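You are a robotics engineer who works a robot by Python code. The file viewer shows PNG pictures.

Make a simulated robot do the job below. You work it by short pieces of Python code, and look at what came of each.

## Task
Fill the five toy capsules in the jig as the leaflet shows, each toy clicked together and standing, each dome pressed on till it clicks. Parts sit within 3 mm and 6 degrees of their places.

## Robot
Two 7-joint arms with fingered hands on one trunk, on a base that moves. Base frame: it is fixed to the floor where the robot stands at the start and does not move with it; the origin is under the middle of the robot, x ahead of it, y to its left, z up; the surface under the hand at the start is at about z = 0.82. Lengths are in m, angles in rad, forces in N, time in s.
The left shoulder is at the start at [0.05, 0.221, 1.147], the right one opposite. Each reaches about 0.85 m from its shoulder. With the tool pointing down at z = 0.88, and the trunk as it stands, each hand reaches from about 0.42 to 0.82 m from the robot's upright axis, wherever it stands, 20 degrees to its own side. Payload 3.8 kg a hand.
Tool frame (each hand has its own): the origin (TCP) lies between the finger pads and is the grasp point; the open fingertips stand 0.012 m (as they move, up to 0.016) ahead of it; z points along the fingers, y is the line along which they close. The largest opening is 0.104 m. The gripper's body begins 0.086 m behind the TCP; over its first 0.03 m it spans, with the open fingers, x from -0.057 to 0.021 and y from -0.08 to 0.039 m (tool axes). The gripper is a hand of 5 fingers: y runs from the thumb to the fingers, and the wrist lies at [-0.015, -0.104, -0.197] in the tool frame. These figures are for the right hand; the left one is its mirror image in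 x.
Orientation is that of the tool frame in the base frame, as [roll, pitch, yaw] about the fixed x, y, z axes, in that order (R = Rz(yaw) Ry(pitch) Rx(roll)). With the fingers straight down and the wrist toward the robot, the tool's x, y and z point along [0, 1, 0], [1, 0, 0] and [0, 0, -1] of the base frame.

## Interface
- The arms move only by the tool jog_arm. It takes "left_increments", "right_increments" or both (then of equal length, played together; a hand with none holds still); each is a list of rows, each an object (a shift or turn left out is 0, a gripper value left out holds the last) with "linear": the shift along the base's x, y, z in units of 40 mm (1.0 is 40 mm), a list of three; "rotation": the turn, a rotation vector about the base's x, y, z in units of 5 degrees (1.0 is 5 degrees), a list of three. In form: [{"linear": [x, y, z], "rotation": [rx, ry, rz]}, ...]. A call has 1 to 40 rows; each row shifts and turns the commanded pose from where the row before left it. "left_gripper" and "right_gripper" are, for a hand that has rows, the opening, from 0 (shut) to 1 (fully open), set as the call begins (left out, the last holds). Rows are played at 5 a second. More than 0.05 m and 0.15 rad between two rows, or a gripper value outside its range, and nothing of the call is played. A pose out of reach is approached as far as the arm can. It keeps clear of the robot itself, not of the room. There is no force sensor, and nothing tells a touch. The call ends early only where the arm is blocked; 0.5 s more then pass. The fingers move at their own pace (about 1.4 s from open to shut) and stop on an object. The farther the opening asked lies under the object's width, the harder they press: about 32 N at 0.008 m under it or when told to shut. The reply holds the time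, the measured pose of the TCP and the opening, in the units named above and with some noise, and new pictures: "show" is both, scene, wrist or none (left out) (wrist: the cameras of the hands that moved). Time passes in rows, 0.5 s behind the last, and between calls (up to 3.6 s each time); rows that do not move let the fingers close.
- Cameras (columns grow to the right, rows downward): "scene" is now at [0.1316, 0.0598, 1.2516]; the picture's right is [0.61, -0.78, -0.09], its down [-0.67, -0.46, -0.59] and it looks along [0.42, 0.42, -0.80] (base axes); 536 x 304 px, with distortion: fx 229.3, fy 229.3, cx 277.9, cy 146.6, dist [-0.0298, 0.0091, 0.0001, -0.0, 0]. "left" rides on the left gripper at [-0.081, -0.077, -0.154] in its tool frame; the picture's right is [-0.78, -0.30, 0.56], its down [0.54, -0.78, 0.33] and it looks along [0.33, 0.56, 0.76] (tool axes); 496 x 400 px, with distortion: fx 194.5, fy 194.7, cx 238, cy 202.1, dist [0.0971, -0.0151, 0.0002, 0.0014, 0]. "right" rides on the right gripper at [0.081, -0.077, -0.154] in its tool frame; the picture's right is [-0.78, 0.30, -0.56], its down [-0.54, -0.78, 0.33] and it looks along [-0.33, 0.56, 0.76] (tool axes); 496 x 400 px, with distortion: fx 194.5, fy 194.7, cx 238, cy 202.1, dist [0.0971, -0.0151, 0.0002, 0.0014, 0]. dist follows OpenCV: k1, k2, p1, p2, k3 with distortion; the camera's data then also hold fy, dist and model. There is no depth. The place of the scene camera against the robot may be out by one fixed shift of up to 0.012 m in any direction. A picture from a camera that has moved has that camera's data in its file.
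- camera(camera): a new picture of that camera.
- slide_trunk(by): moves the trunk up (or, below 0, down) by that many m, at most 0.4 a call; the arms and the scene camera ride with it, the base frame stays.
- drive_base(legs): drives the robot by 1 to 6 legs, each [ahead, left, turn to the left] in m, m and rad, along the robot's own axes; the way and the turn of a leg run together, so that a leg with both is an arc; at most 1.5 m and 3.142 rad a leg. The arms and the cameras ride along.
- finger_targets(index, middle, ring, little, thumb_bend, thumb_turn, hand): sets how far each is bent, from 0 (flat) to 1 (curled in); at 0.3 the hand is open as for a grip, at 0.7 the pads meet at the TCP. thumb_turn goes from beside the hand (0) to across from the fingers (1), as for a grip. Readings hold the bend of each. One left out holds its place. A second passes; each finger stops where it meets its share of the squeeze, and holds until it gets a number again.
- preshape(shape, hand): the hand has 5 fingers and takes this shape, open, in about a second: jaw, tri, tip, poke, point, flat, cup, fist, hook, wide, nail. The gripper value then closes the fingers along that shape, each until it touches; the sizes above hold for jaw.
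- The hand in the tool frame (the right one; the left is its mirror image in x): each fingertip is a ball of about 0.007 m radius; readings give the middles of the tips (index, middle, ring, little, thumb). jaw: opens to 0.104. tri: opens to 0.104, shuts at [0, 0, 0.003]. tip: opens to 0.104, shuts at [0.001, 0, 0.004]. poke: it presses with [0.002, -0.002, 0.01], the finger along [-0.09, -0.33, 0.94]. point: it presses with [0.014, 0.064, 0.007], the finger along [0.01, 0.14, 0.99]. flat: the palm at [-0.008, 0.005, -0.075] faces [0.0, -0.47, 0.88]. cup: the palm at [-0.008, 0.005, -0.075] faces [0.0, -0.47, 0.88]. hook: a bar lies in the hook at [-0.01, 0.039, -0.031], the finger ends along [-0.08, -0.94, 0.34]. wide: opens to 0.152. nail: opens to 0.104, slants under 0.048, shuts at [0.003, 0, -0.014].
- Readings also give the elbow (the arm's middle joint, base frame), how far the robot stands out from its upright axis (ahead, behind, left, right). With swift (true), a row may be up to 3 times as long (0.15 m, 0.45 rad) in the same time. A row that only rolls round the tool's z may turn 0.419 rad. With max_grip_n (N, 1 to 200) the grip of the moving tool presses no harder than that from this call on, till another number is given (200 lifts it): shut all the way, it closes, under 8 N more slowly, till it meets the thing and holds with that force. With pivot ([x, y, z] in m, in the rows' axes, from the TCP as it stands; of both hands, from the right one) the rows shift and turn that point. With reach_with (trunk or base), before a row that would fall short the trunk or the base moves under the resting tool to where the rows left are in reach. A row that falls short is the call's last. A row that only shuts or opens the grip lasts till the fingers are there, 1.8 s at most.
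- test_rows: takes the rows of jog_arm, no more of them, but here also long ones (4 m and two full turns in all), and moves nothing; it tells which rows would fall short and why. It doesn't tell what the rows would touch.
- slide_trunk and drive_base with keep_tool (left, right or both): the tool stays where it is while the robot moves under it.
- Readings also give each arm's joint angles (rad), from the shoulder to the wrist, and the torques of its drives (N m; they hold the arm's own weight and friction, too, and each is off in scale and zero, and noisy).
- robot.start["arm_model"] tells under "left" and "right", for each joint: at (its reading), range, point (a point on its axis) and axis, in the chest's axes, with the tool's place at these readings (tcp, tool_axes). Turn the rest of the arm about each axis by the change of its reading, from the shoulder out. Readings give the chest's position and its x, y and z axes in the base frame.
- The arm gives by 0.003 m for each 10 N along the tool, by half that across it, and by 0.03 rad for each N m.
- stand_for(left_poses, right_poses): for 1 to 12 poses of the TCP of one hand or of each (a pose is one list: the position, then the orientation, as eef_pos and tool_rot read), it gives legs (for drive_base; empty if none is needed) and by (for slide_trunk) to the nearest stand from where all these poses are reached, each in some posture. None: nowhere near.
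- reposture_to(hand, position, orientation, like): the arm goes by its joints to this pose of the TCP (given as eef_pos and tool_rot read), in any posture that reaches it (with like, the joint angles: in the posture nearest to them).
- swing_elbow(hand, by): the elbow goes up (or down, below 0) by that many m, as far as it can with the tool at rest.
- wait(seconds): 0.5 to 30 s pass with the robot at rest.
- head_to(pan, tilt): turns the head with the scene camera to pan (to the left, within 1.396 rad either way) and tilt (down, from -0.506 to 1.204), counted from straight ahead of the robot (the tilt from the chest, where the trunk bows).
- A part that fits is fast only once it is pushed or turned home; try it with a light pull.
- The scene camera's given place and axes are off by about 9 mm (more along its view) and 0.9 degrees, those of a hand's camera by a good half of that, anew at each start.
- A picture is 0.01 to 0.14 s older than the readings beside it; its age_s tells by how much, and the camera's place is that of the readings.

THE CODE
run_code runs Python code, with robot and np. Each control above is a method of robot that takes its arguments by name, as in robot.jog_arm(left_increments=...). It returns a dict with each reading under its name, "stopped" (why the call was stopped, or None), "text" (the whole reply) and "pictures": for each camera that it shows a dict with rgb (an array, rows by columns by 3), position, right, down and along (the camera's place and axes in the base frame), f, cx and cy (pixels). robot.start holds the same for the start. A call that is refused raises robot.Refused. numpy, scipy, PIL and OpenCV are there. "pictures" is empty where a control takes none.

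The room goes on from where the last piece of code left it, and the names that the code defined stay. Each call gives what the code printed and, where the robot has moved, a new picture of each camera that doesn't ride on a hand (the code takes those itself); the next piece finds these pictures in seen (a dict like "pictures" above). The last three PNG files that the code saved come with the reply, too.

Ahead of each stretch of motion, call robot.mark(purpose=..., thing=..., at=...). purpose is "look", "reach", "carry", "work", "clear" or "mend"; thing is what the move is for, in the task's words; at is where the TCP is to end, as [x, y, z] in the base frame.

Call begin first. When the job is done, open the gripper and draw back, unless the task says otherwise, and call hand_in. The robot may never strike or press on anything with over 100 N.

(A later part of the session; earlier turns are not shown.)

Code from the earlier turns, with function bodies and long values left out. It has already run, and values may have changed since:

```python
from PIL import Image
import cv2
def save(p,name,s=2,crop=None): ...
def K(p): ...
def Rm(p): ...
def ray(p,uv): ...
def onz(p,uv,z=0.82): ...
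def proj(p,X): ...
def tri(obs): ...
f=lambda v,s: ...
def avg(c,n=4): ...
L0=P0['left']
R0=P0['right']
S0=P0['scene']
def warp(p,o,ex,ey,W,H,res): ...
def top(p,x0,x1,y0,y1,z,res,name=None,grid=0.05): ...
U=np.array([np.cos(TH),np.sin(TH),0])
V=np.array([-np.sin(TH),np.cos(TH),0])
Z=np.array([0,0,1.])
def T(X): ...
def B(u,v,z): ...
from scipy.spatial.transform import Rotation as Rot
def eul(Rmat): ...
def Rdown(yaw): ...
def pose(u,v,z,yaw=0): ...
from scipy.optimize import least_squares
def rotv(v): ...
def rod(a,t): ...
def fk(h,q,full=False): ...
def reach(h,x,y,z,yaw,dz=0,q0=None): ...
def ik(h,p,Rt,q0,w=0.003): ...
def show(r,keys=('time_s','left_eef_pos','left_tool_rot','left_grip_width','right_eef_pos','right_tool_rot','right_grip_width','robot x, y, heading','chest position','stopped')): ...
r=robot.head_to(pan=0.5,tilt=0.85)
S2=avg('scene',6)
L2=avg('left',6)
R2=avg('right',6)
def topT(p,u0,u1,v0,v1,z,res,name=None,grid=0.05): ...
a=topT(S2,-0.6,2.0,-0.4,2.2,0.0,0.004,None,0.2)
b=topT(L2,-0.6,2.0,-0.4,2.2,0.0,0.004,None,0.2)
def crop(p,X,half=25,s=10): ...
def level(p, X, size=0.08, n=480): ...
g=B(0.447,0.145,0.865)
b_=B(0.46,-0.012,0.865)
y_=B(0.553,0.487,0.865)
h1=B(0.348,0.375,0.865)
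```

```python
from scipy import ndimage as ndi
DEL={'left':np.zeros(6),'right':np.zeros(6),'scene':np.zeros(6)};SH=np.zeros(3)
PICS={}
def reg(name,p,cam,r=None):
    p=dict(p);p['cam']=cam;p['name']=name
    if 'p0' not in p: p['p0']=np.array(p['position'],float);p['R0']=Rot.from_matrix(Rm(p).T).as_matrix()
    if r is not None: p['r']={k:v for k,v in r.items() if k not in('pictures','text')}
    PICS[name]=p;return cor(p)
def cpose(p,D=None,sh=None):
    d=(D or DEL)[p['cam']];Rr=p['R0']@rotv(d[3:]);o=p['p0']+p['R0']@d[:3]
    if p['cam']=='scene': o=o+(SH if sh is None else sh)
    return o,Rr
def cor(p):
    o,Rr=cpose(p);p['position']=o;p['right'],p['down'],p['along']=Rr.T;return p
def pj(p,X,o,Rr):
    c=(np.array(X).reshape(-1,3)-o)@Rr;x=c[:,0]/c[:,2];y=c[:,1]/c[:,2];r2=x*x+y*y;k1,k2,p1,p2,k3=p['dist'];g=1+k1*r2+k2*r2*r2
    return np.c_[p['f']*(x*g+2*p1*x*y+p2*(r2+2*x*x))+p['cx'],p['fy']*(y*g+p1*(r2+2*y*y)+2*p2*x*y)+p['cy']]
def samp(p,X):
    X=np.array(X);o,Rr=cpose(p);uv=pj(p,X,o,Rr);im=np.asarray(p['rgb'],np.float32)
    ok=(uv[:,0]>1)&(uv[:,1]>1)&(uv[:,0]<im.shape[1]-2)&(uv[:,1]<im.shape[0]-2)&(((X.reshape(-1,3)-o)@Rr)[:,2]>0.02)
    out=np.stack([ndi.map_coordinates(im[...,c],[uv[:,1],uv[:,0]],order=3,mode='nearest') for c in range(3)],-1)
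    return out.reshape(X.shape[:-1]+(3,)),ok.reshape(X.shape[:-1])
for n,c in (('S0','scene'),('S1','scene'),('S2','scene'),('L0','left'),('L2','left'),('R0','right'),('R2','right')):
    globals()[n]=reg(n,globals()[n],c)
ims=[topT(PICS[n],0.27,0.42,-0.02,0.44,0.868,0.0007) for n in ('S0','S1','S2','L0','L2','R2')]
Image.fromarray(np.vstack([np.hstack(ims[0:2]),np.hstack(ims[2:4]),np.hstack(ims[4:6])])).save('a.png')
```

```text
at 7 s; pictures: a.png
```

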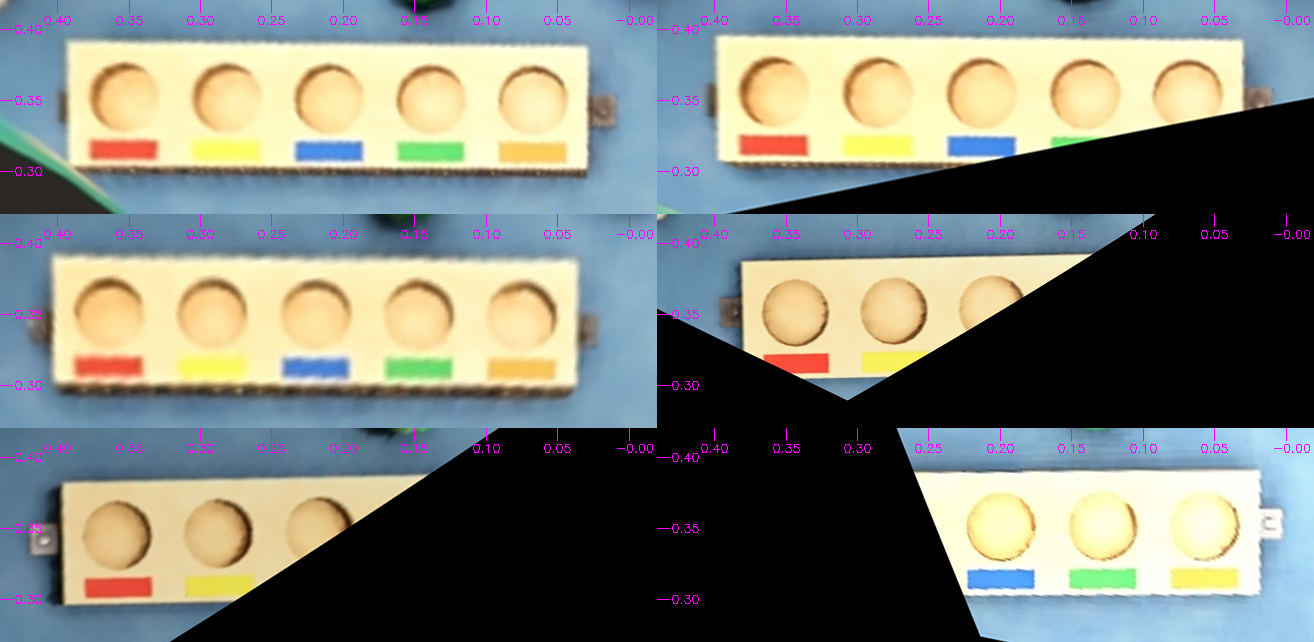

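```python
LAST=r
def upd(r):
    global LAST
    LAST=r
    if r.get('stopped'): print('STOPPED',r['stopped'])
    return r
def cur(h,r=None):
    r=r or LAST
    return np.array(r[h+'_eef_pos'],float),Rot.from_euler('xyz',r[h+'_tool_rot']).as_matrix()
def yawof(Rr): return np.arctan2(Rr[:,1]@V,Rr[:,1]@U)
def st(h,r=None):
    r=r or LAST;p,Rr=cur(h,r)
    print(h,'T',T(p),'yaw %.1f'%np.degrees(yawof(Rr)),'tilt',np.degrees(T(Rr[:,2])[:2]).round(2),'w',r[h+'_grip_width'],'q',r[h+'_joint angles'],'t',r['time_s'])
def path(p0,R0_,wps,R1,v=0.04,w=0.11,n=None,blend=0.03,rs=(0,1)):
    P_=np.array([p0]+list(wps),float);seg=np.linalg.norm(np.diff(P_,axis=0),axis=1);s=np.r_[0,np.cumsum(seg)];L=max(s[-1],1e-9)
    ss=np.linspace(0,L,401);D=np.stack([np.interp(ss,s,P_[:,i]) for i in range(3)],1)
    if len(wps)>1 and blend>0:
        k=int(min(100,blend/L*400/2))
        if k>0:
            E=np.r_[2*D[0]-D[k:0:-1],D,2*D[-1]-D[-2:-k-2:-1]];D=np.stack([np.convolve(E[:,i],np.ones(2*k+1)/(2*k+1),'valid') for i in range(3)],1)
    rv=Rot.from_matrix(R1@R0_.T).as_rotvec();ang=np.linalg.norm(rv)/(rs[1]-rs[0])
    if n is None:
        m=max(L/v,ang/w);n=int(np.ceil(m))+(2 if m>3 else 1 if m>1 else 0);n=max(n,1)
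    wt=np.ones(n)
    if n>=3: wt[0]=wt[-1]=0.5
    if n>=6: wt[0]=wt[-1]=0.3;wt[1]=wt[-2]=0.7
    t=np.r_[0,np.cumsum(wt)]/wt.sum()
    Q=np.stack([np.interp(t,np.linspace(0,1,401),D[:,i]) for i in range(3)],1)
    tr=np.clip((t-rs[0])/(rs[1]-rs[0]),0,1)
    return [{'linear':[float(x) for x in (Q[i+1]-Q[i])/0.04],'rotation':[float(x) for x in rv*(tr[i+1]-tr[i])/np.radians(5)]} for i in range(n)]
CMD={}
def plan(spec):
    rows={}
    for h,a in spec.items():
        p0,R0_=CMD.get(h) or cur(h)
        a=dict(a);wps=[B(*w_) for w_ in a.pop('wps')];yaw=a.pop('yaw',None);R1=a.pop('R',None);a.pop('grip',None)
        if R1 is None: R1=R0_ if yaw is None else Rdown(np.radians(yaw))
        rows[h]=(p0,R0_,wps,R1,a)
    n=max(len(path(*x[:4],**x[4])) for x in rows.values())
    return {h:(path(*x[:4],**{**x[4],'n':n}),x[2][-1],x[3]) for h,x in rows.items()}
def test(**spec):
    pl=plan(spec);t=robot.test_rows(**{h+'_increments':x[0] for h,x in pl.items()})['text']
    print(len(list(pl.values())[0][0]),'rows:',[l for l in t.split('\n') if 'fingertips' not in l]);return 'every row is in reach' in t
def go(force=None,quiet=False,extra=None,**spec):
    pl=plan(spec);kw={h+'_increments':x[0] for h,x in pl.items()}
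    t=robot.test_rows(**kw)['text']
    if 'every row is in reach' not in t and not extra: raise RuntimeError(t)
    for h,a in spec.items():
        if a.get('grip') is not None: kw[h+'_gripper']=float(a['grip'])
    if force: kw['max_grip_n']=force
    if extra: kw.update(extra)
    r=upd(robot.jog_arm(**kw))
    for h,x in pl.items():
        CMD[h]=(x[1],x[2])
        if r.get('stopped'): CMD.pop(h)
        if not quiet: st(h); print('   err(mm)',(T(cur(h)[0]-x[1])*1000).round(1))
    return r
def snap(name,c,n=4):
    p=avg(c,n);return reg(name,p,c,LAST)
robot.mark(purpose='reach',thing='green cup and yellow cup',at=list(B(0.447,0.145,0.87)))
upd(robot.preshape(shape='tri',hand='right'));upd(robot.preshape(shape='tri',hand='left'))
print(LAST['text'])
test(right=dict(wps=[(0.44,0.13,1.06)],yaw=10),left=dict(wps=[(0.47,0.50,1.05)],yaw=-15))
```

```text
time_s: 8.9
left_eef_pos: [0.1744, 0.6619, 1.1918]
left_tool_rot: [-3.14, 0.002, 1.57]
left_grip_width: 0.1022
left_shape: tri
left_bend: [0.31, 0.3, 0.93, 0.92, 0.3, 0.97]
left_fingertips: [[-0.0088, 0.0581, 0.0032], [0.0091, 0.0586, 0.0048], [0.025, -0.0068, -0.052], [0.0373, -0.0094, -0.0561], [0.0005, -0.0588, 0.0018]]
left_joint angles: [0.091, 0.977, 0.792, 2.04, 1.175, -1.878, 0.021]
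left_joint torques: [5.13, 11.1, 5.02, 0.93, -0.01, 0.6, -0.03]
left_elbow: [-0.1303, 0.6526, 1.1273]
right_eef_pos: [0.4165, 0.2009, 1.2475]
right_tool_rot: [-3.139, 0.005, 1.571]
right_grip_width: 0.1023
right_shape: tri
right_bend: [0.31, 0.3, 0.95, 0.96, 0.3, 0.97]
right_fingertips: [[0.0078, 0.0578, 0.0023], [-0.0093, 0.0587, 0.004], [-0.0243, -0.0075, -0.0542], [-0.0363, -0.0075, -0.0608], [-0.0005, -0.0596, 0.0021]]
right_joint angles: [1.895, 0.18, -1.473, 1.148, -1.902, 1.461, -2.175]
right_joint torques: [15.64, 2.4, 5.2, -0.6, -0.72, -0.35, 0.08]
right_elbow: [0.1203, -0.0648, 1.3589]
trunk travel left (down, up): [-0.345, 0.111]
robot x, y, heading: [-0.181, 0.1793, -0.005]
stands out: [0.673, 0.366, 0.543, 0.336]
chest position: [-0.1999, 0.1808, 1.2737]
chest axes: [[0.9994, -0.0016, -0.0348], [0.0016, 1.0, -0.0001], [0.0348, 0.0001, 0.9994]]
head pan, tilt: [0.497, 0.85]
8 rows: ['every row is in reach']
at 9 s; pictures: scene
```

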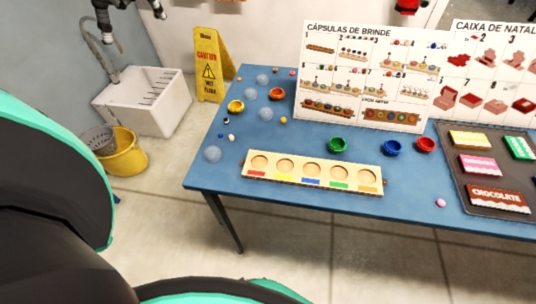

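```python
go(right=dict(wps=[(0.44,0.13,1.06)],yaw=10,grip=0.8),left=dict(wps=[(0.47,0.50,1.05)],yaw=-15,grip=0.8))
L3=snap('L3','left');R3=snap('R3','right');S3=snap('S3','scene')
save(L3,'a.png',2.5);save(R3,'b.png',2.5)
ims=[topT(PICS[n],0.27,0.42,-0.02,0.44,0.84,0.0007) for n in ('L0','L2','L3','S3','R2','R3')]
Image.fromarray(np.vstack([np.hstack(ims[0:2]),np.hstack(ims[2:4]),np.hstack(ims[4:6])])).save('c.png')
```

```text
right T [0.4417 0.1305 1.0593] yaw 9.9 tilt [-0.15  0.32] w 0.0827 q [1.587, 0.255, -1.595, 1.398, -2.011, 1.037, -2.37] t 11.0
   err(mm) [ 1.7  0.5 -0.7]
left T [0.4705 0.4978 1.049 ] yaw -15.1 tilt [0.2  0.18] w 0.0818 q [0.098, 0.953, 0.267, 1.897, 0.913, -1.396, 0.173] t 11.0
   err(mm) [ 0.5 -2.2 -1. ]
at 11 s; pictures: scene, a.png, b.png, c.png
```

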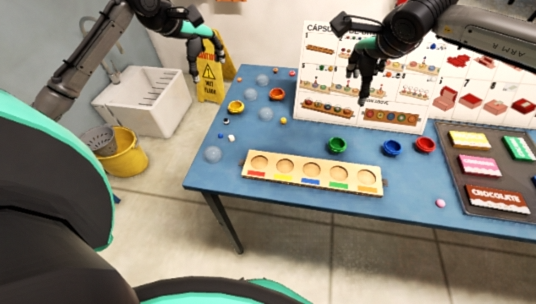

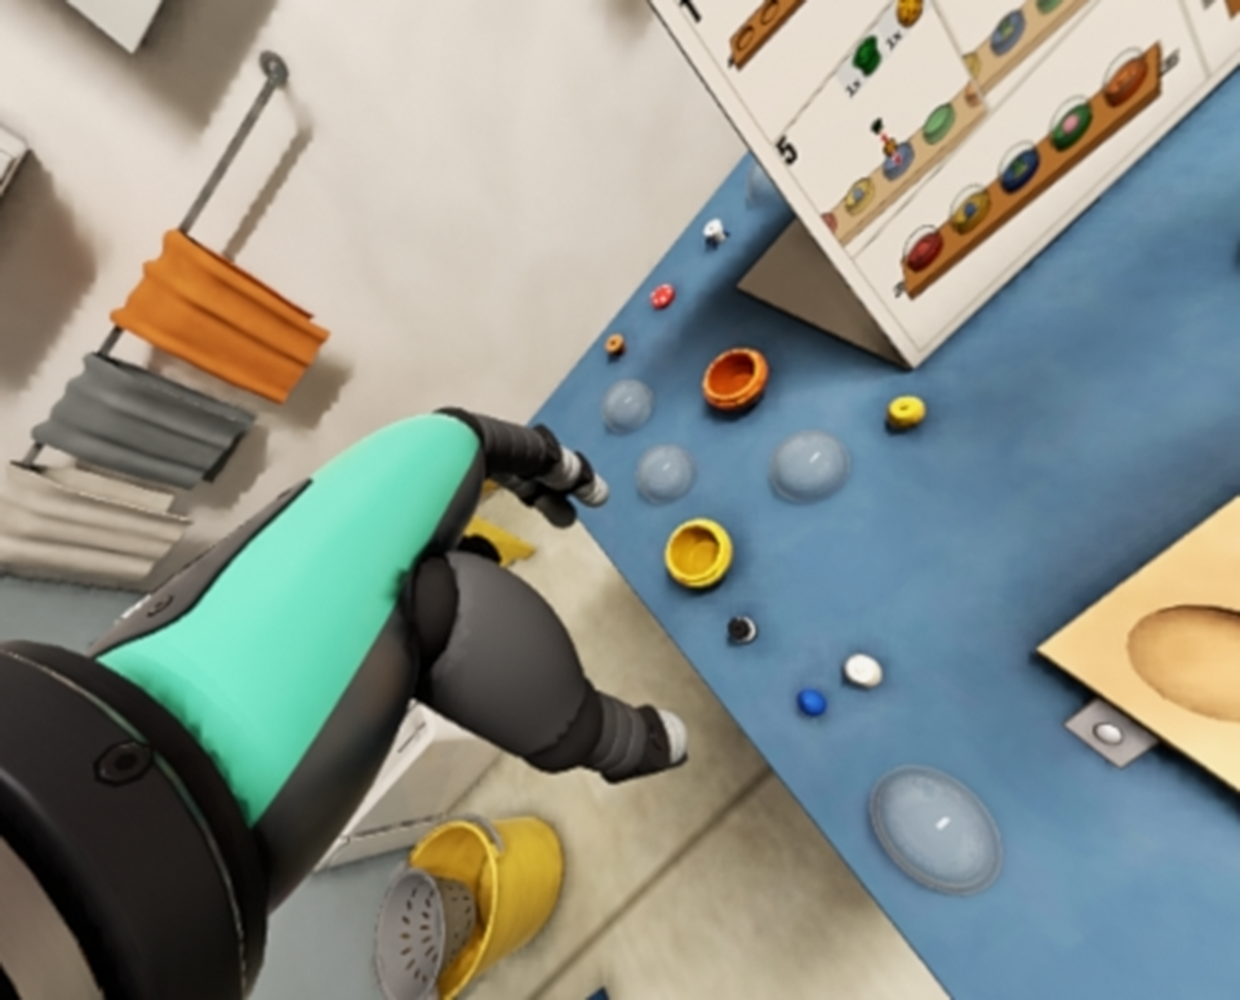

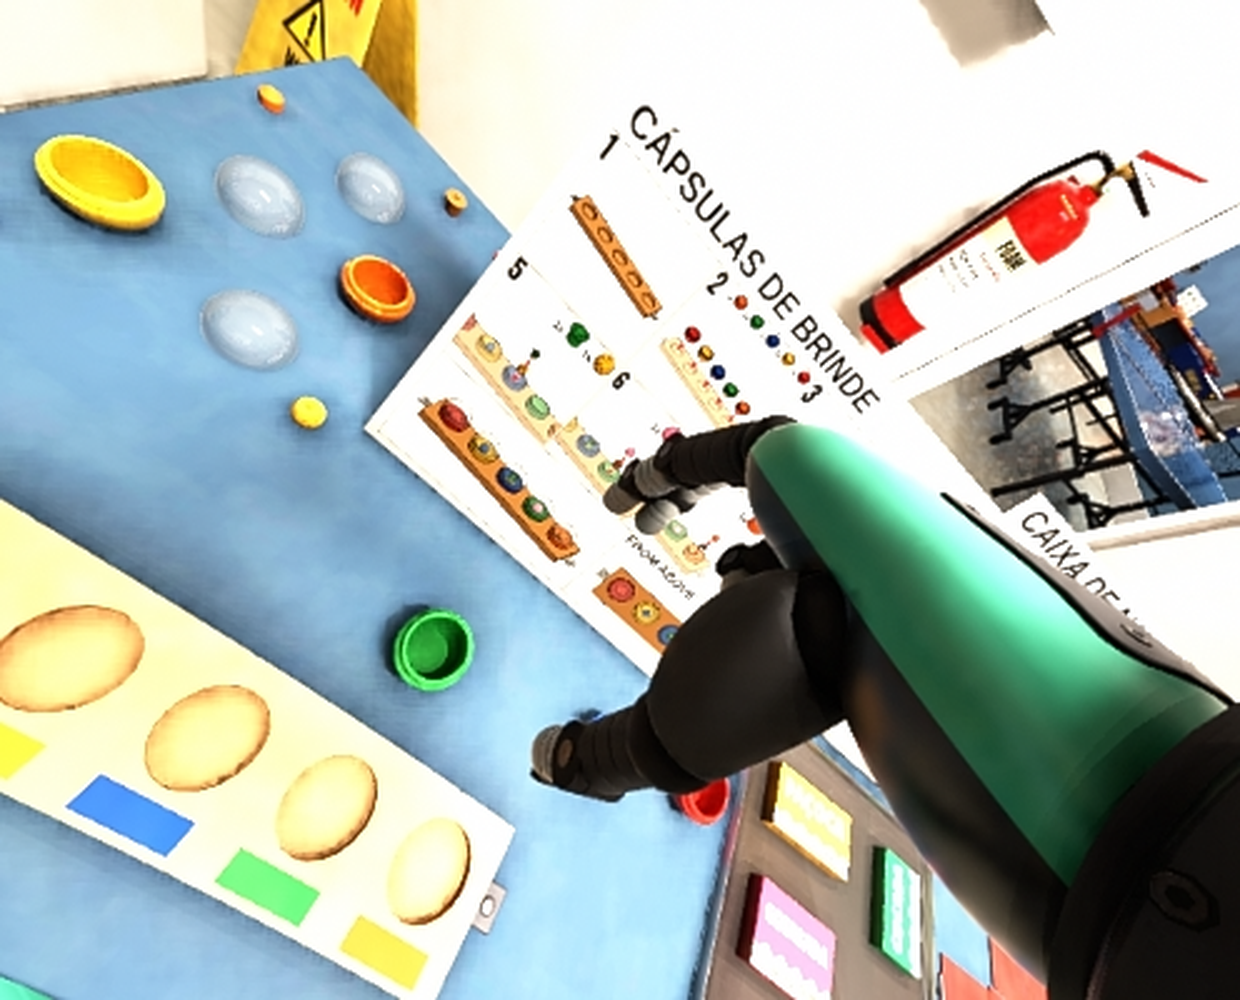

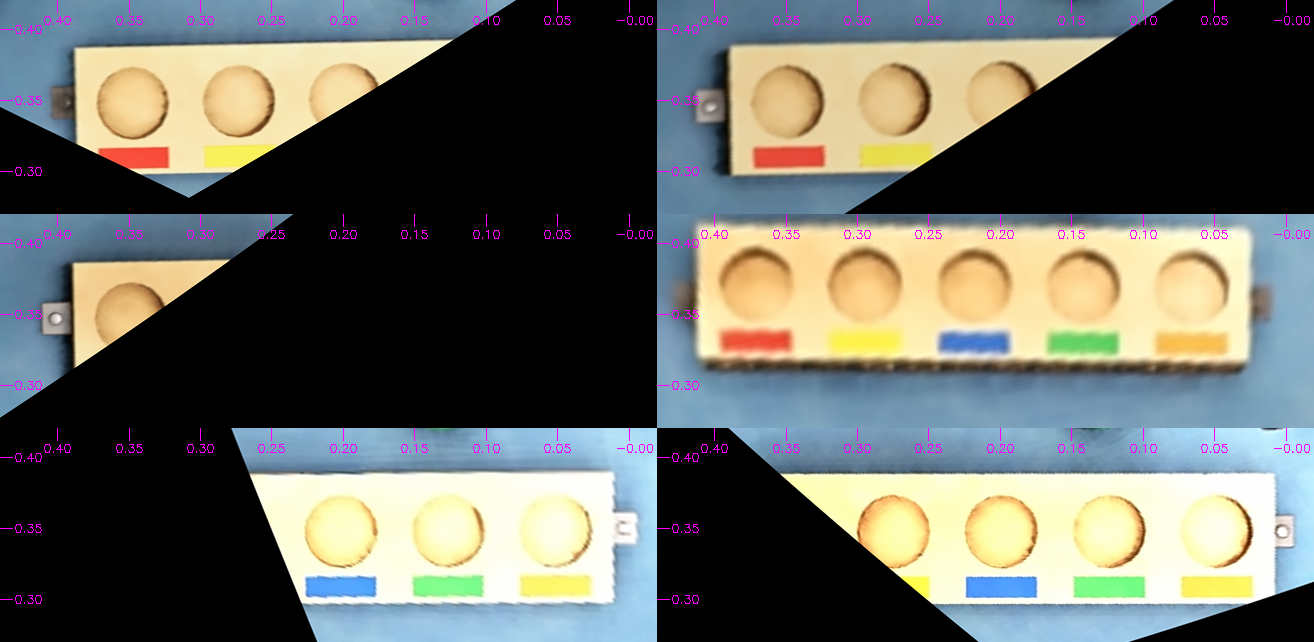

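```python
LM={};OBS={}
def addobs(lm,p,X,w=1.0):
    OBS[(lm,p['name'])]=(pj(p,X,*cpose(p))[0],w)
def label_fit(p,C,res=0.0004):
    us,vs=np.meshgrid(np.arange(-0.0112,0.0113,res),np.arange(-0.032,0.0321,res),indexing='ij');C=np.array(C,float)
    for it in range(4):
        X=C+us[...,None]*U+vs[...,None]*V;I,ok=samp(p,X)
        if not ok[(abs(us)<0.009)&(abs(vs)<0.028)].all(): return None
        fg=np.median(I[(abs(us)<0.004)&(abs(vs)<0.018)],0);bg=np.median(I[(abs(us)<0.006)&(abs(vs)>0.029)&ok],0)
        if np.linalg.norm(fg-bg)<25: return None
        a=(I-bg)@(fg-bg)/((fg-bg)@(fg-bg));m=a>0.5
        def edges(prof,ax):
            i0=len(prof)//2;lo=i0;hi=i0
            while lo>0 and prof[lo]>0.5: lo-=1
            while hi<len(prof)-1 and prof[hi]>0.5: hi+=1
            if lo==hi: return np.nan,np.nan
            e0=ax[0] if prof[lo]>0.5 else np.interp(0.5,[prof[lo],prof[lo+1]],[ax[lo],ax[lo+1]])
            e1=ax[-1] if prof[hi]>0.5 else np.interp(0.5,[prof[hi],prof[hi-1]],[ax[hi],ax[hi-1]])
            return e0,e1
        u0,u1=edges(np.median(a[:,abs(vs[0])<0.02],1),us[:,0]);v0,v1=edges(a[abs(us[:,0])<0.004].mean(0),vs[0])
        if np.isnan(u0+v0): return None
        C=C+(u0+u1)/2*U+(v0+v1)/2*V
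    if abs(v1-v0-0.05)>0.004 or abs(u1-u0-0.0145)>0.003: return None
    return C,(u1-u0,v1-v0)
def circ_fit(p,C,r,sign,w=0.004,chan=(1,1,1),fixr=False,N=72,minfrac=0.5,dbg=False,skip=None):
    # sign +1: brighter outside
    C=np.array(C,float);th=np.arange(N)*2*np.pi/N;D=np.c_[np.cos(th),np.sin(th),np.zeros(N)]
    for ww in (w,w*0.6,min(w*0.5,0.0015)):
        rs=r+np.linspace(-ww-0.0005,ww+0.0005,41);I,ok=samp(p,C+D[:,None]*rs[None,:,None]);g=sign*np.gradient(ndi.gaussian_filter1d(I@np.array(chan,float),1.0,axis=1,mode='nearest'),rs,axis=1)
        k=g[:,1:-1].argmax(1)+1;i=np.arange(N);a,b,c=g[i,k-1],g[i,k],g[i,k+1]
        good=ok.all(1)&(b>=a)&(b>=c)&(b>0.12*np.percentile(b[ok.all(1)],75) if ok.all(1).any() else False)
        if skip is not None: good&=~skip(C+D*r)
        if good.sum()<N*minfrac: return None
        e=rs[k]+np.clip(0.5*(a-c)/(a-2*b+c-1e-9),-1,1)*(rs[1]-rs[0]);Q=(D*e[:,None])[good,:2]
        s=least_squares(lambda x:np.linalg.norm(Q-x[:2],axis=1)-(r if fixr else x[2]),[0,0,r],loss='cauchy',f_scale=0.0004,x_scale=0.001)
        C[:2]+=s.x[:2];r=r if fixr else s.x[2]
    inl=abs(s.fun)<0.0007
    if inl.sum()<N*minfrac: return None
    return C,r,np.sqrt(np.mean(s.fun[inl]**2)),inl.mean()*good.mean()
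for i in range(5):
    LM['h%d'%i]=B(0.348,0.349-0.075*i,0.84);LM['l%d'%i]=B(0.309,0.349-0.075*i,0.84)
def jig_obs(p,holes=range(5),labels=range(5),verbose=True):
    o=[]
    for i in labels:
        x=label_fit(p,LM['l%d'%i])
        if x: addobs('l%d'%i,p,x[0]);o.append('l%d %s %s'%(i,(T(x[0]-LM['l%d'%i])[:2]*1000).round(1),(np.array(x[1])*1000).round(1)))
    for i in holes:
        x=circ_fit(p,LM['h%d'%i],0.025,1,minfrac=0.7)
        if x: addobs('h%d'%i,p,x[0],0.7);o.append('h%d %s r%.1f'%(i,(T(x[0]-LM['h%d'%i])[:2]*1000).round(1),x[1]*1000))
    if verbose: print(p['name'],' | '.join(o))
for n in ('L0','L2','L3','R2','R3'): jig_obs(PICS[n])
ims=[topT(PICS[n],0.38,0.9,0.2,0.62,0.835,0.0009) for n in ('L2','L3','R3')]
ims2=[topT(PICS[n],0.25,0.6,-0.2,0.22,0.845,0.0009) for n in ('R0','R2','R3')]
Image.fromarray(np.vstack([np.hstack(ims),np.hstack(ims2)])).save('a.png')
```

```text
L0 h0 [ 0.1 -1.6] r25.1 | h1 [ 1.4 -0.9] r25.2
L2 l0 [ 1.3 -1.1] [14.6 49.8] | h0 [ 0.7 -0.1] r25.4 | h1 [ 2.3 -0.1] r25.3
L3 
R2 l3 [0.6 2.7] [14.2 49.2] | l4 [0.9 2.4] [14.9 49.4] | h2 [-0.2  2.6] r25.2 | h3 [-0.   2.5] r25.1
R3 l2 [-0.1  0.2] [14.6 49.6] | l3 [ 0.  -0.4] [14.7 49.8] | h1 [-0.3  0.8] r25.5 | h2 [-0.3  0.3] r25.5 | h3 [-0.1 -0.2] r25.4
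at 11 s; pictures: a.png
```

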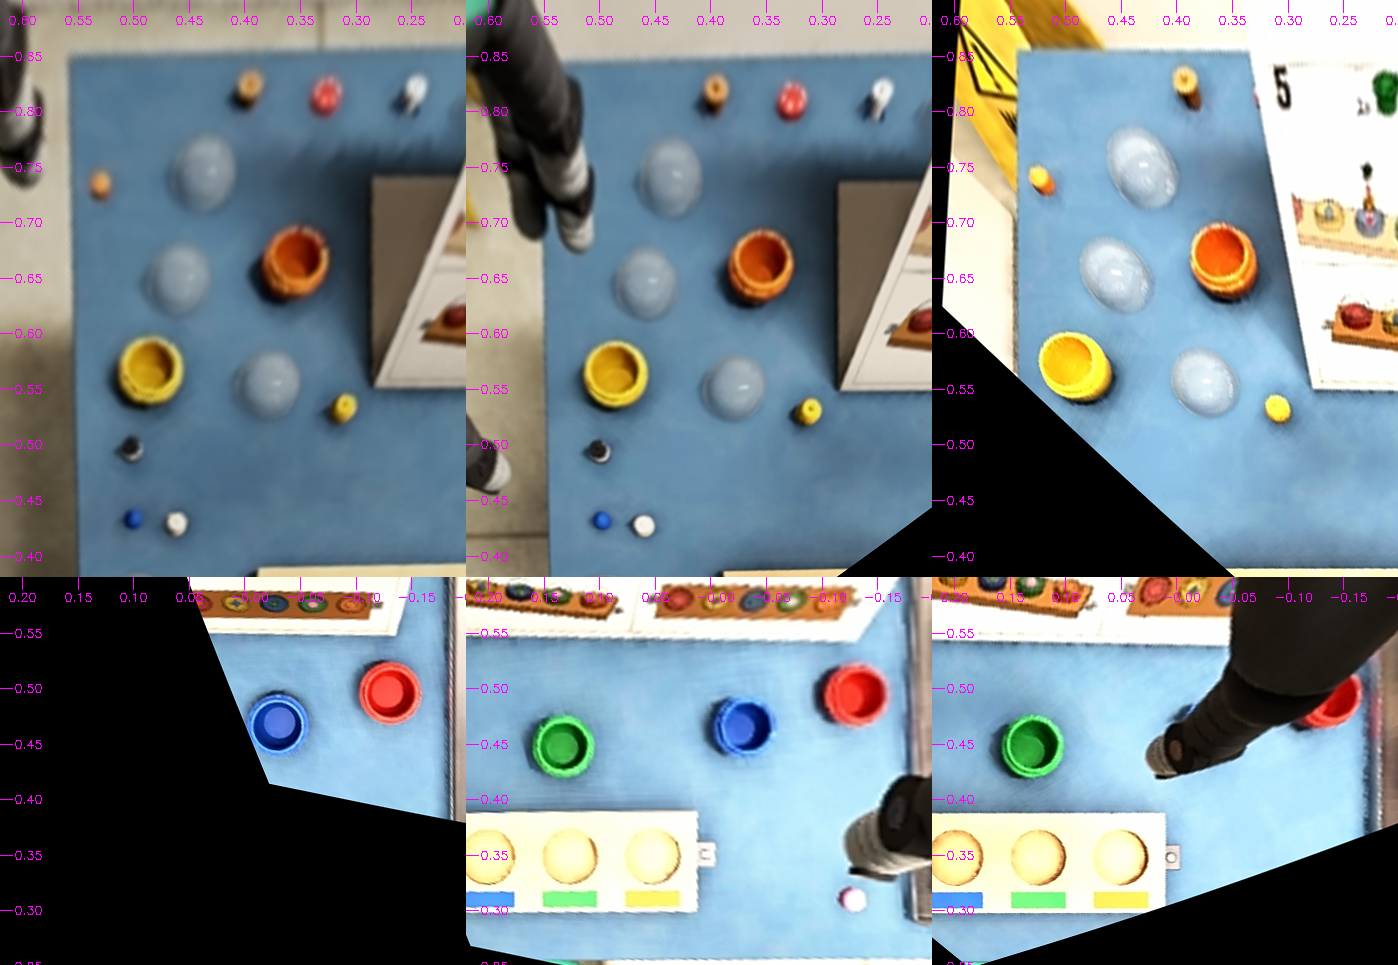

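```python
for k,v in dict(cg=(0.449,0.131),cb=(0.467,-0.03),cr=(0.496,-0.131),cy=(0.563,0.486),co=(0.659,0.358)).items(): LM[k]=B(*v,0.848)
for k,v in dict(pine=(0.531,0.31,0.833),stem=(0.428,0.461,0.832),nose=(0.432,0.499,0.83),otop=(0.735,0.527,0.828),cap=(0.812,0.327,0.83),pink=(0.309,-0.131,0.83)).items(): LM[k]=B(*v)
def vcam(p,X,size,res):
    o=cpose(p)[0];d=np.array(X)-o;d/=np.linalg.norm(d);r_=np.cross(d,Z);r_/=np.linalg.norm(r_);dn=np.cross(d,r_)
    a=np.arange(-size/2,size/2+1e-9,res);xs,ys=np.meshgrid(a,a);G=np.array(X)+xs[...,None]*r_+ys[...,None]*dn
    I,ok=samp(p,G);return I,ok,G,xs,ys
def blob_fit(p,X,rad=0.012):
    X=np.array(X,float)
    for it in range(3):
        I,ok,G,xs,ys=vcam(p,X,rad*3.2,0.0004)
        if not ok.all(): return None
        rr=np.hypot(xs,ys);bg=np.median(I[rr>rad*1.4],0)
        if not(bg[2]>bg[0]+20): return None
        e=bg/np.linalg.norm(bg);s=np.clip(I@e,0.45*np.linalg.norm(bg),1.1*np.linalg.norm(bg));d=np.linalg.norm(I-s[...,None]*e,axis=-1)
        pk=np.percentile(d[rr<rad*0.7],60)
        if pk<25: return None
        m=d>pk*0.5;lab,n=ndi.label(m);c=np.bincount(lab[(rr<rad*0.7)&m]).argmax();m=ndi.binary_fill_holes(lab==c)
        if m[0].any() or m[-1].any() or m[:,0].any() or m[:,-1].any(): return None
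        X=G[m].mean(0)
    return X,np.sqrt(m.sum()/np.pi)*0.0004
def cup_obs(p,names,w=0.005):
    o=[]
    for k in names:
        x=circ_fit(p,LM[k],0.0208,1,w=w,minfrac=0.6)
        if x and abs(x[1]-0.0208)<0.0015: addobs(k,p,x[0],0.7);o.append('%s %s r%.1f'%(k,(T(x[0]-LM[k])[:2]*1000).round(1),x[1]*1000))
    print(p['name'],' | '.join(o))
def blob_obs(p,names):
    o=[]
    for k in names:
        x=blob_fit(p,LM[k])
        if x: addobs(k,p,x[0],0.7);o.append('%s %s r%.1f'%(k,(T(x[0]-LM[k])*1000).round(1),x[1]*1000))
    print(p['name'],' | '.join(o))
for n in ('L0','L2','L3','R0','R2','R3'):
    cup_obs(PICS[n],['cg','cb','cr','cy','co']);blob_obs(PICS[n],['pine','stem','nose','otop','cap','pink'])
LE=np.sin(np.radians(30))*U+np.cos(np.radians(30))*Z
LO=B(0.548,0.285,0.825)
ims=[warp(PICS[n],LO+0.31*LE+0.02*V,-V,-LE,0.47,0.33,0.001) for n in ('L0','L2','L3','R0','R2','R3')]
Image.fromarray(np.vstack([np.hstack(ims[:3]),np.hstack(ims[3:])])).save('a.png')
```

```text
L0 cg [ 2.5 -0.2] r21.1 | co [-2.6 -0.9] r20.6
L0 pine [0.3 0.3 0.1] r10.1 | stem [ 0.5 -2.3 -0.9] r9.3 | nose [ 1.8 -2.4 -1. ] r8.2 | cap [ 1.3 -2.9  1.2] r11.3
L2 cg [ 4.9 -2.7] r21.0 | cy [ 0.6 -1. ] r20.2 | co [ 0.8 -1.9] r20.1
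L2 pine [ 2.8 -0.6  1.6] r9.5 | stem [ 2.5 -0.6  0.8] r8.1 | nose [2.5 0.6 0.7] r8.6 | otop [3.3 2.7 2.9] r9.0 | cap [ 3.3 -1.2  3.9] r11.2
L3 cy [-2.6 -1.2] r20.8 | co [-2.4 -1.6] r20.6
L3 pine [ 0.  -0.5  0.2] r9.4 | stem [-0.2 -1.3 -0.1] r8.5 | nose [ 0.5 -0.8 -0.1] r8.2 | cap [ 1.2 -1.5  1.9] r10.8
R0 cb [-0.6  0.5] r21.5 | cr [-0.5 -0.2] r21.3
R0 
R2 cg [-1.1  1.7] r21.1 | cb [-1.7 -2.2] r21.0 | cr [-1.7 -2.9] r20.8
R2 pink [-1.3 -3.6  2.1] r10.9
R3 cg [-0.3 -1.7] r21.5 | cy [5.  2.4] r21.4 | co [ 2.8 -2.3] r21.4
R3 pine [ 2.  -0.5  0.8] r10.7 | otop [ 6.2 -2.9  3.8] r8.6
at 11 s; pictures: a.png
```

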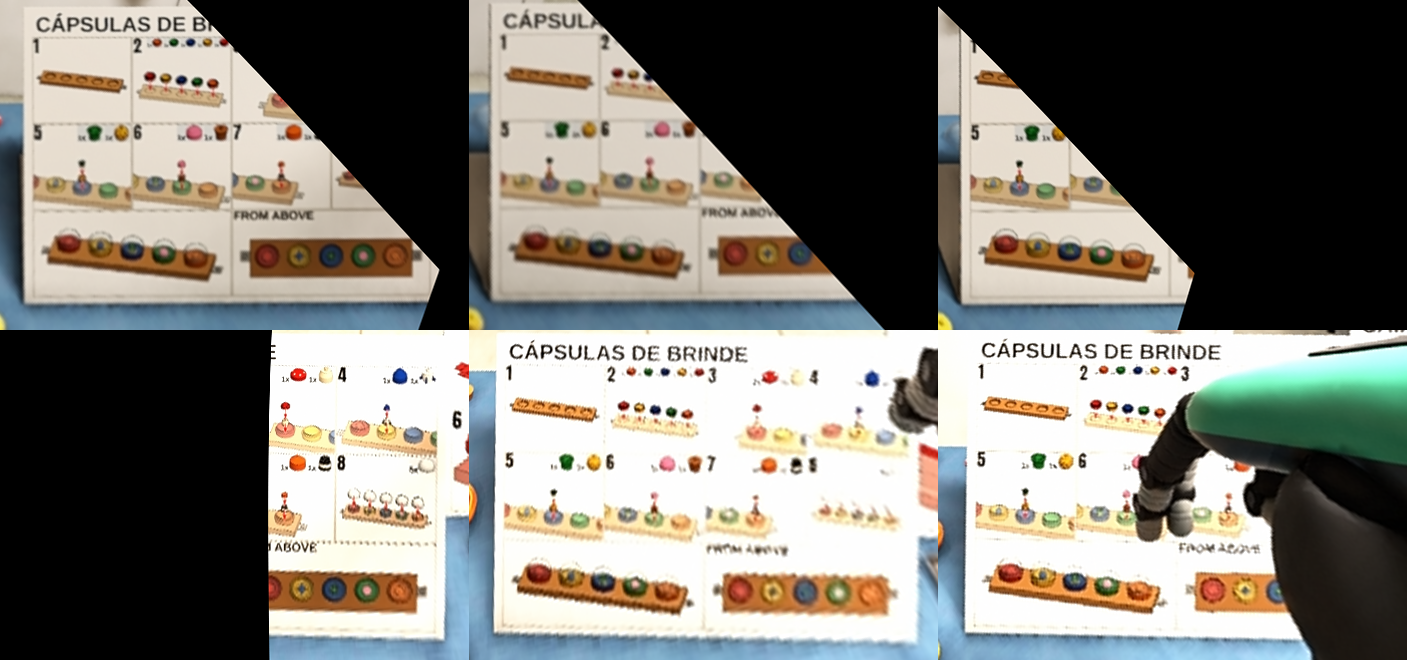

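```python
TPL={}
def patch(p,X,ex,ey,half,res):
    a=np.arange(-half,half+1e-9,res);xs,ys=np.meshgrid(a,a);return samp(p,X+xs[...,None]*ex+ys[...,None]*ey)
def mk(name,p,X,ex,ey,half=0.018,res=0.001):
    I,ok=patch(p,X,ex,ey,half,res)
    if ok.all(): TPL[name]=(I.astype(np.float32),ex,ey,half,res);LM[name]=np.array(X);addobs(name,p,X);return True
def track(name,p,s=0.012,thr=0.85):
    I0,ex,ey,half,res=TPL[name];I,ok=patch(p,LM[name],ex,ey,half+s,res)
    n=int(round(s/res))
    if not ok[n-2:-n+2,n-2:-n+2].all(): return None
    c=cv2.matchTemplate(cv2.GaussianBlur(I.astype(np.float32),(0,0),1.0),cv2.GaussianBlur(I0,(0,0),1.0),cv2.TM_CCOEFF_NORMED)
    j,i=np.unravel_index(c.argmax(),c.shape)
    if c.max()<thr or min(i,j)==0 or max(i,j)==c.shape[0]-1: return None
    dx=0.5*(c[j,i-1]-c[j,i+1])/(c[j,i-1]-2*c[j,i]+c[j,i+1]);dy=0.5*(c[j-1,i]-c[j+1,i])/(c[j-1,i]-2*c[j,i]+c[j+1,i])
    addobs(name,p,LM[name]+(i+dx-n)*res*ex+(j+dy-n)*res*ey);return c.max()
O_=LO+0.31*LE+0.02*V
for i,(x,y) in enumerate([(60,25),(120,25),(60,75),(105,80),(160,75),(205,80),(105,135),(200,135),(82,178),(182,178),(68,243),(132,252),(195,258),(265,256),(330,256),(396,256),(265,215),(282,178),(295,135)]):
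    mk('f%d'%i,L0,O_-V*x*0.001-LE*y*0.001,-V,-LE)
for i,(x,y) in enumerate([(305,50),(400,50),(295,95),(387,95),(365,175),(410,180)]):
    mk('g%d'%i,R0,O_-V*x*0.001-LE*y*0.001,-V,-LE)
def track_all(p,s=0.012,thr=0.85):
    k=[n for n in TPL if track(n,p,s,thr)];print(p['name'],len(k),'marks')
for n in ('L0','L2','L3','R0','R2','R3'): track_all(PICS[n])
for n in PICS: PICS[n]['stand']=0 if n in('S0','S1','L0','R0') else 1
STAND=1;REFSTAND=1;STD={}
from scipy.sparse import lil_matrix
FIXZ={}
def ba(cams=('left','right'),sp=0.0005,sr=0.0015,spx=0.3,verbose=True,groups=None):
    keys=[k for k in OBS if PICS[k[1]]['cam'] in cams and k[0] in LM]
    from collections import Counter
    cnt=Counter(k[0] for k in keys);keys=[k for k in keys if cnt[k[0]]>=2]
    lms=sorted({k[0] for k in keys});pics=sorted({k[1] for k in keys});stands=sorted({PICS[n]['stand'] for n in pics}-{REFSTAND})
    ix={};n=0
    for c in cams: ix['c',c]=slice(n,n+6);n+=6
    for s in stands: ix['s',s]=slice(n,n+6);n+=6
    for q in pics: ix['p',q]=slice(n,n+6);n+=6
    for l in lms: ix['l',l]=slice(n,n+3);n+=3
    x0=np.zeros(n)
    for c in cams: x0[ix['c',c]]=DEL[c]
    for l in lms: x0[ix['l',l]]=LM[l]
    by={q:[k[0] for k in keys if k[1]==q] for q in pics};ob={q:np.array([OBS[l,q][0] for l in by[q]]) for q in pics};wt={q:np.array([OBS[l,q][1] for l in by[q]]) for q in pics}
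    li={q:np.array([ix['l',l].start for l in by[q]])[:,None]+np.arange(3) for q in pics}
    c0=B(0.5,0.25,0.84)
    groups=groups or [[l for l in lms if l[0] in 'hl' and l[1:].isdigit()],[l for l in lms if l in('cg','cb','cr','cy','co')]]
    def res_p(x,q):
        p=PICS[q];d=x[ix['c',p['cam']]];e=x[ix['p',q]]
        Rr=rotv(e[3:])@p['R0']@rotv(d[3:]);o=p['p0']+p['R0']@d[:3]+e[:3]
        if p['stand']!=REFSTAND:
            s=x[ix['s',p['stand']]];Rs=rotv(s[3:]);Rr=Rs@Rr;o=c0+Rs@(o-c0)+s[:3]
        return (pj(p,x[li[q]],o,Rr)-ob[q])
    def rob(r_): return r_/np.sqrt(np.sqrt(1+(r_/2)**2))
    pw=np.zeros(n)
    for c in cams: pw[ix['c',c]]=1/np.r_[[0.003]*3,[0.006]*3] if c!='scene' else 1/np.r_[[0.012]*3,[0.012]*3]
    for s in stands: pw[ix['s',s]]=1/np.array([0.003,0.003,0.0007,0.001,0.001,0.003])
    for q in pics: pw[ix['p',q]]=1/np.r_[[sp]*3,[sr]*3]
    G=[(ix['l',g[0]].start+2,ix['l',l].start+2) for g in groups if g for l in g[1:]]
    def rp(x,q): return rob((res_p(x,q)*wt[q][:,None]).ravel()/spx)
    x=x0.copy()
    for it in range(12):
        H=np.diag(pw**2+1e-2);g=pw**2*x
        for a,b in G:
            w2=1/0.0002**2;H[a,a]+=w2;H[b,b]+=w2;H[a,b]-=w2;H[b,a]-=w2;g[a]+=w2*(x[a]-x[b]);g[b]-=w2*(x[a]-x[b])
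        for q in pics:
            p=PICS[q];cols=list(range(n)[ix['c',p['cam']]])+list(range(n)[ix['p',q]])+(list(range(n)[ix['s',p['stand']]]) if p['stand']!=REFSTAND else [])
            r0=res_p(x,q).ravel();J=np.zeros((len(r0),n))
            for j in cols:
                y=x.copy();y[j]+=1e-6;J[:,j]=(res_p(y,q).ravel()-r0)/1e-6
            for a in range(3):
                y=x.copy();y[li[q][:,a]]+=1e-6;J[np.arange(len(r0)),np.repeat(li[q][:,a],2)]=(res_p(y,q).ravel()-r0)/1e-6
            w_=np.repeat(wt[q],2)/spx
            if it>1: w_=w_/np.sqrt(1+(r0*w_/2)**2)
            Jw=J*w_[:,None];H+=Jw.T@Jw;g+=Jw.T@(r0*w_)
        x-=np.linalg.solve(H,g)
    sd=np.sqrt(np.diag(np.linalg.inv(H)))
    for c in cams:
        DEL[c]=x[ix['c',c]].copy()
        print(c,'mount mm/mrad',(DEL[c]*1000).round(1),'+-',(sd[ix['c',c]]*1000).round(1))
    for s in stands: STD[s]=x[ix['s',s]].copy();print('stand',s,(STD[s]*1000).round(1))
    for l in lms: LM[l]=x[ix['l',l]].copy()
    for q in pics:
        cor(PICS[q]);r_=res_p(x,q);PICS[q]['e']=x[ix['p',q]].copy()
        if verbose: print(q,len(r_),'rms %.2f'%np.sqrt(np.mean(r_**2)),(x[ix['p',q]]*1000).round(1),[(l,e.round(1).tolist()) for l,e in zip(by[q],r_) if abs(e).max()>0.9])
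    return {l:sd[ix['l',l]] for l in lms}
sd=ba()
for l in sd:
    if l not in TPL: print(l,T(LM[l]),(sd[l]*1000).round(1))
```

```text
L0 17 marks
L2 10 marks
L3 4 marks
R0 7 marks
R2 22 marks
R3 13 marks
left mount mm/mrad [-1.2 -2.8 -1.  -0.5  1.7 10. ] +- [2.  2.1 2.  3.5 3.1 3. ]
right mount mm/mrad [-2.3 -1.7  2.5  1.8 -0.8 -8.5] +- [1.9 1.7 2.  2.9 3.1 3.2]
stand 0 [-1.7 -0.   0.4 -0.  -0.1 -0.4]
L0 25 rms 0.06 [-0.1  0.   0.2 -0.1 -0.1 -0.2] []
L2 20 rms 0.10 [-0.  -0.2 -0.3 -0.1  1.1 -0.3] []
L3 10 rms 0.07 [ 0.2  0.2  0.2  0.5 -0.7 -0.1] []
R0 8 rms 0.02 [ 0.1 -0.  -0.  -0.1 -0.3 -0. ] []
R2 28 rms 0.06 [ 0.  -0.1  0.2 -0.3 -0.1 -0.5] []
R3 22 rms 1.32 [-0.1  0.2 -0.3 -0.   0.5  1. ] [('f5', [4.9, 7.3])]
cap [0.8154 0.3221 0.8306] [4.9 2.5 4.7]
cb [ 0.4668 -0.0303  0.8527] [2.  2.  2.8]
cg [0.4484 0.1326 0.8527] [1.8 1.8 2.8]
co [0.6542 0.3557 0.8527] [2.6 2.1 2.8]
cr [ 0.4962 -0.1303  0.8527] [2.2 2.3 2.8]
cy [0.5608 0.484  0.8527] [2.4 2.3 2.8]
h0 [0.347  0.3494 0.841 ] [1.9 1.8 2.9]
h1 [0.3479 0.2747 0.841 ] [1.8 1.7 2.9]
h2 [0.3487 0.2002 0.841 ] [1.8 1.7 2.9]
h3 [0.3495 0.1255 0.841 ] [1.8 1.8 2.9]
l3 [0.311  0.1251 0.841 ] [1.8 1.7 2.9]
nose [0.4345 0.4992 0.8295] [2.2 2.2 3.5]
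otop [0.7384 0.5274 0.8286] [3.3 3.2 3.6]
pine [0.5297 0.3101 0.8374] [2.1 1.9 3. ]
stem [0.429  0.4602 0.834 ] [2.2 2.  3.5]
at 11 s; pictures: none, as the robot has not moved
```

```python
OBS.pop(('f5','R3'))
def toolpose(p):
    h=p['cam'];return cur(h,p['r'])
def tipsview(p,s=12,half=45,cen=(0,0,0),tips=None,h=None,extra=None):
    h=h or p['cam'];t,Rr=cur(h,p['r']);o,Rc=cpose(p)
    c=pj(p,t+Rr@np.array(cen),o,Rc)[0].round().astype(int);x0,y0=c-half
    im=cv2.copyMakeBorder(np.clip(p['rgb'],0,255).astype(np.uint8),200,200,200,200,cv2.BORDER_CONSTANT)
    im=cv2.resize(im[y0+200:y0+200+2*half,x0+200:x0+200+2*half],None,fx=s,fy=s,interpolation=cv2.INTER_CUBIC)
    im=(255*(im/255.)**0.7).astype(np.uint8)
    def dr(X,col,closed=True):
        uv=(pj(p,X,o,Rc)-[x0,y0]+0.5)*s-0.5
        for a in uv: cv2.circle(im,(int(round(a[0])),int(round(a[1]))),1,col,-1)
    th=np.linspace(0,2*np.pi,28)
    for i in (0,1,4):
        X=t+Rr@np.array(p['r'][h+'_fingertips'][i]);d=X-o;d/=np.linalg.norm(d);a=np.cross(d,Z);a/=np.linalg.norm(a);b=np.cross(d,a)
        dr(X+0.007*(np.cos(th)[:,None]*a+np.sin(th)[:,None]*b),(255,0,255));dr(X,(255,255,0))
    for X in (extra or []): dr(X,(0,255,255))
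    return im
print(L3['r']['left_fingertips'],R3['r']['right_fingertips'])
Image.fromarray(np.vstack([np.hstack([tipsview(L3,12,25,(0,0.048,0)),tipsview(L3,12,25,(0,-0.048,0))]),np.hstack([tipsview(R3,12,25,(0,0.048,0)),tipsview(R3,12,25,(0,-0.048,0))])])).save('a.png')
```

```text
[[-0.0097, 0.0481, 0.0032], [0.0082, 0.0486, 0.0036], [0.0259, -0.0067, -0.0553], [0.0359, -0.008, -0.0604], [0.0, -0.0493, 0.0031]] [[0.0081, 0.0491, 0.004], [-0.0093, 0.0489, 0.0037], [-0.0243, -0.0075, -0.0542], [-0.037, -0.008, -0.0621], [-0.0002, -0.0497, 0.0036]]
at 11 s; pictures: a.png
```

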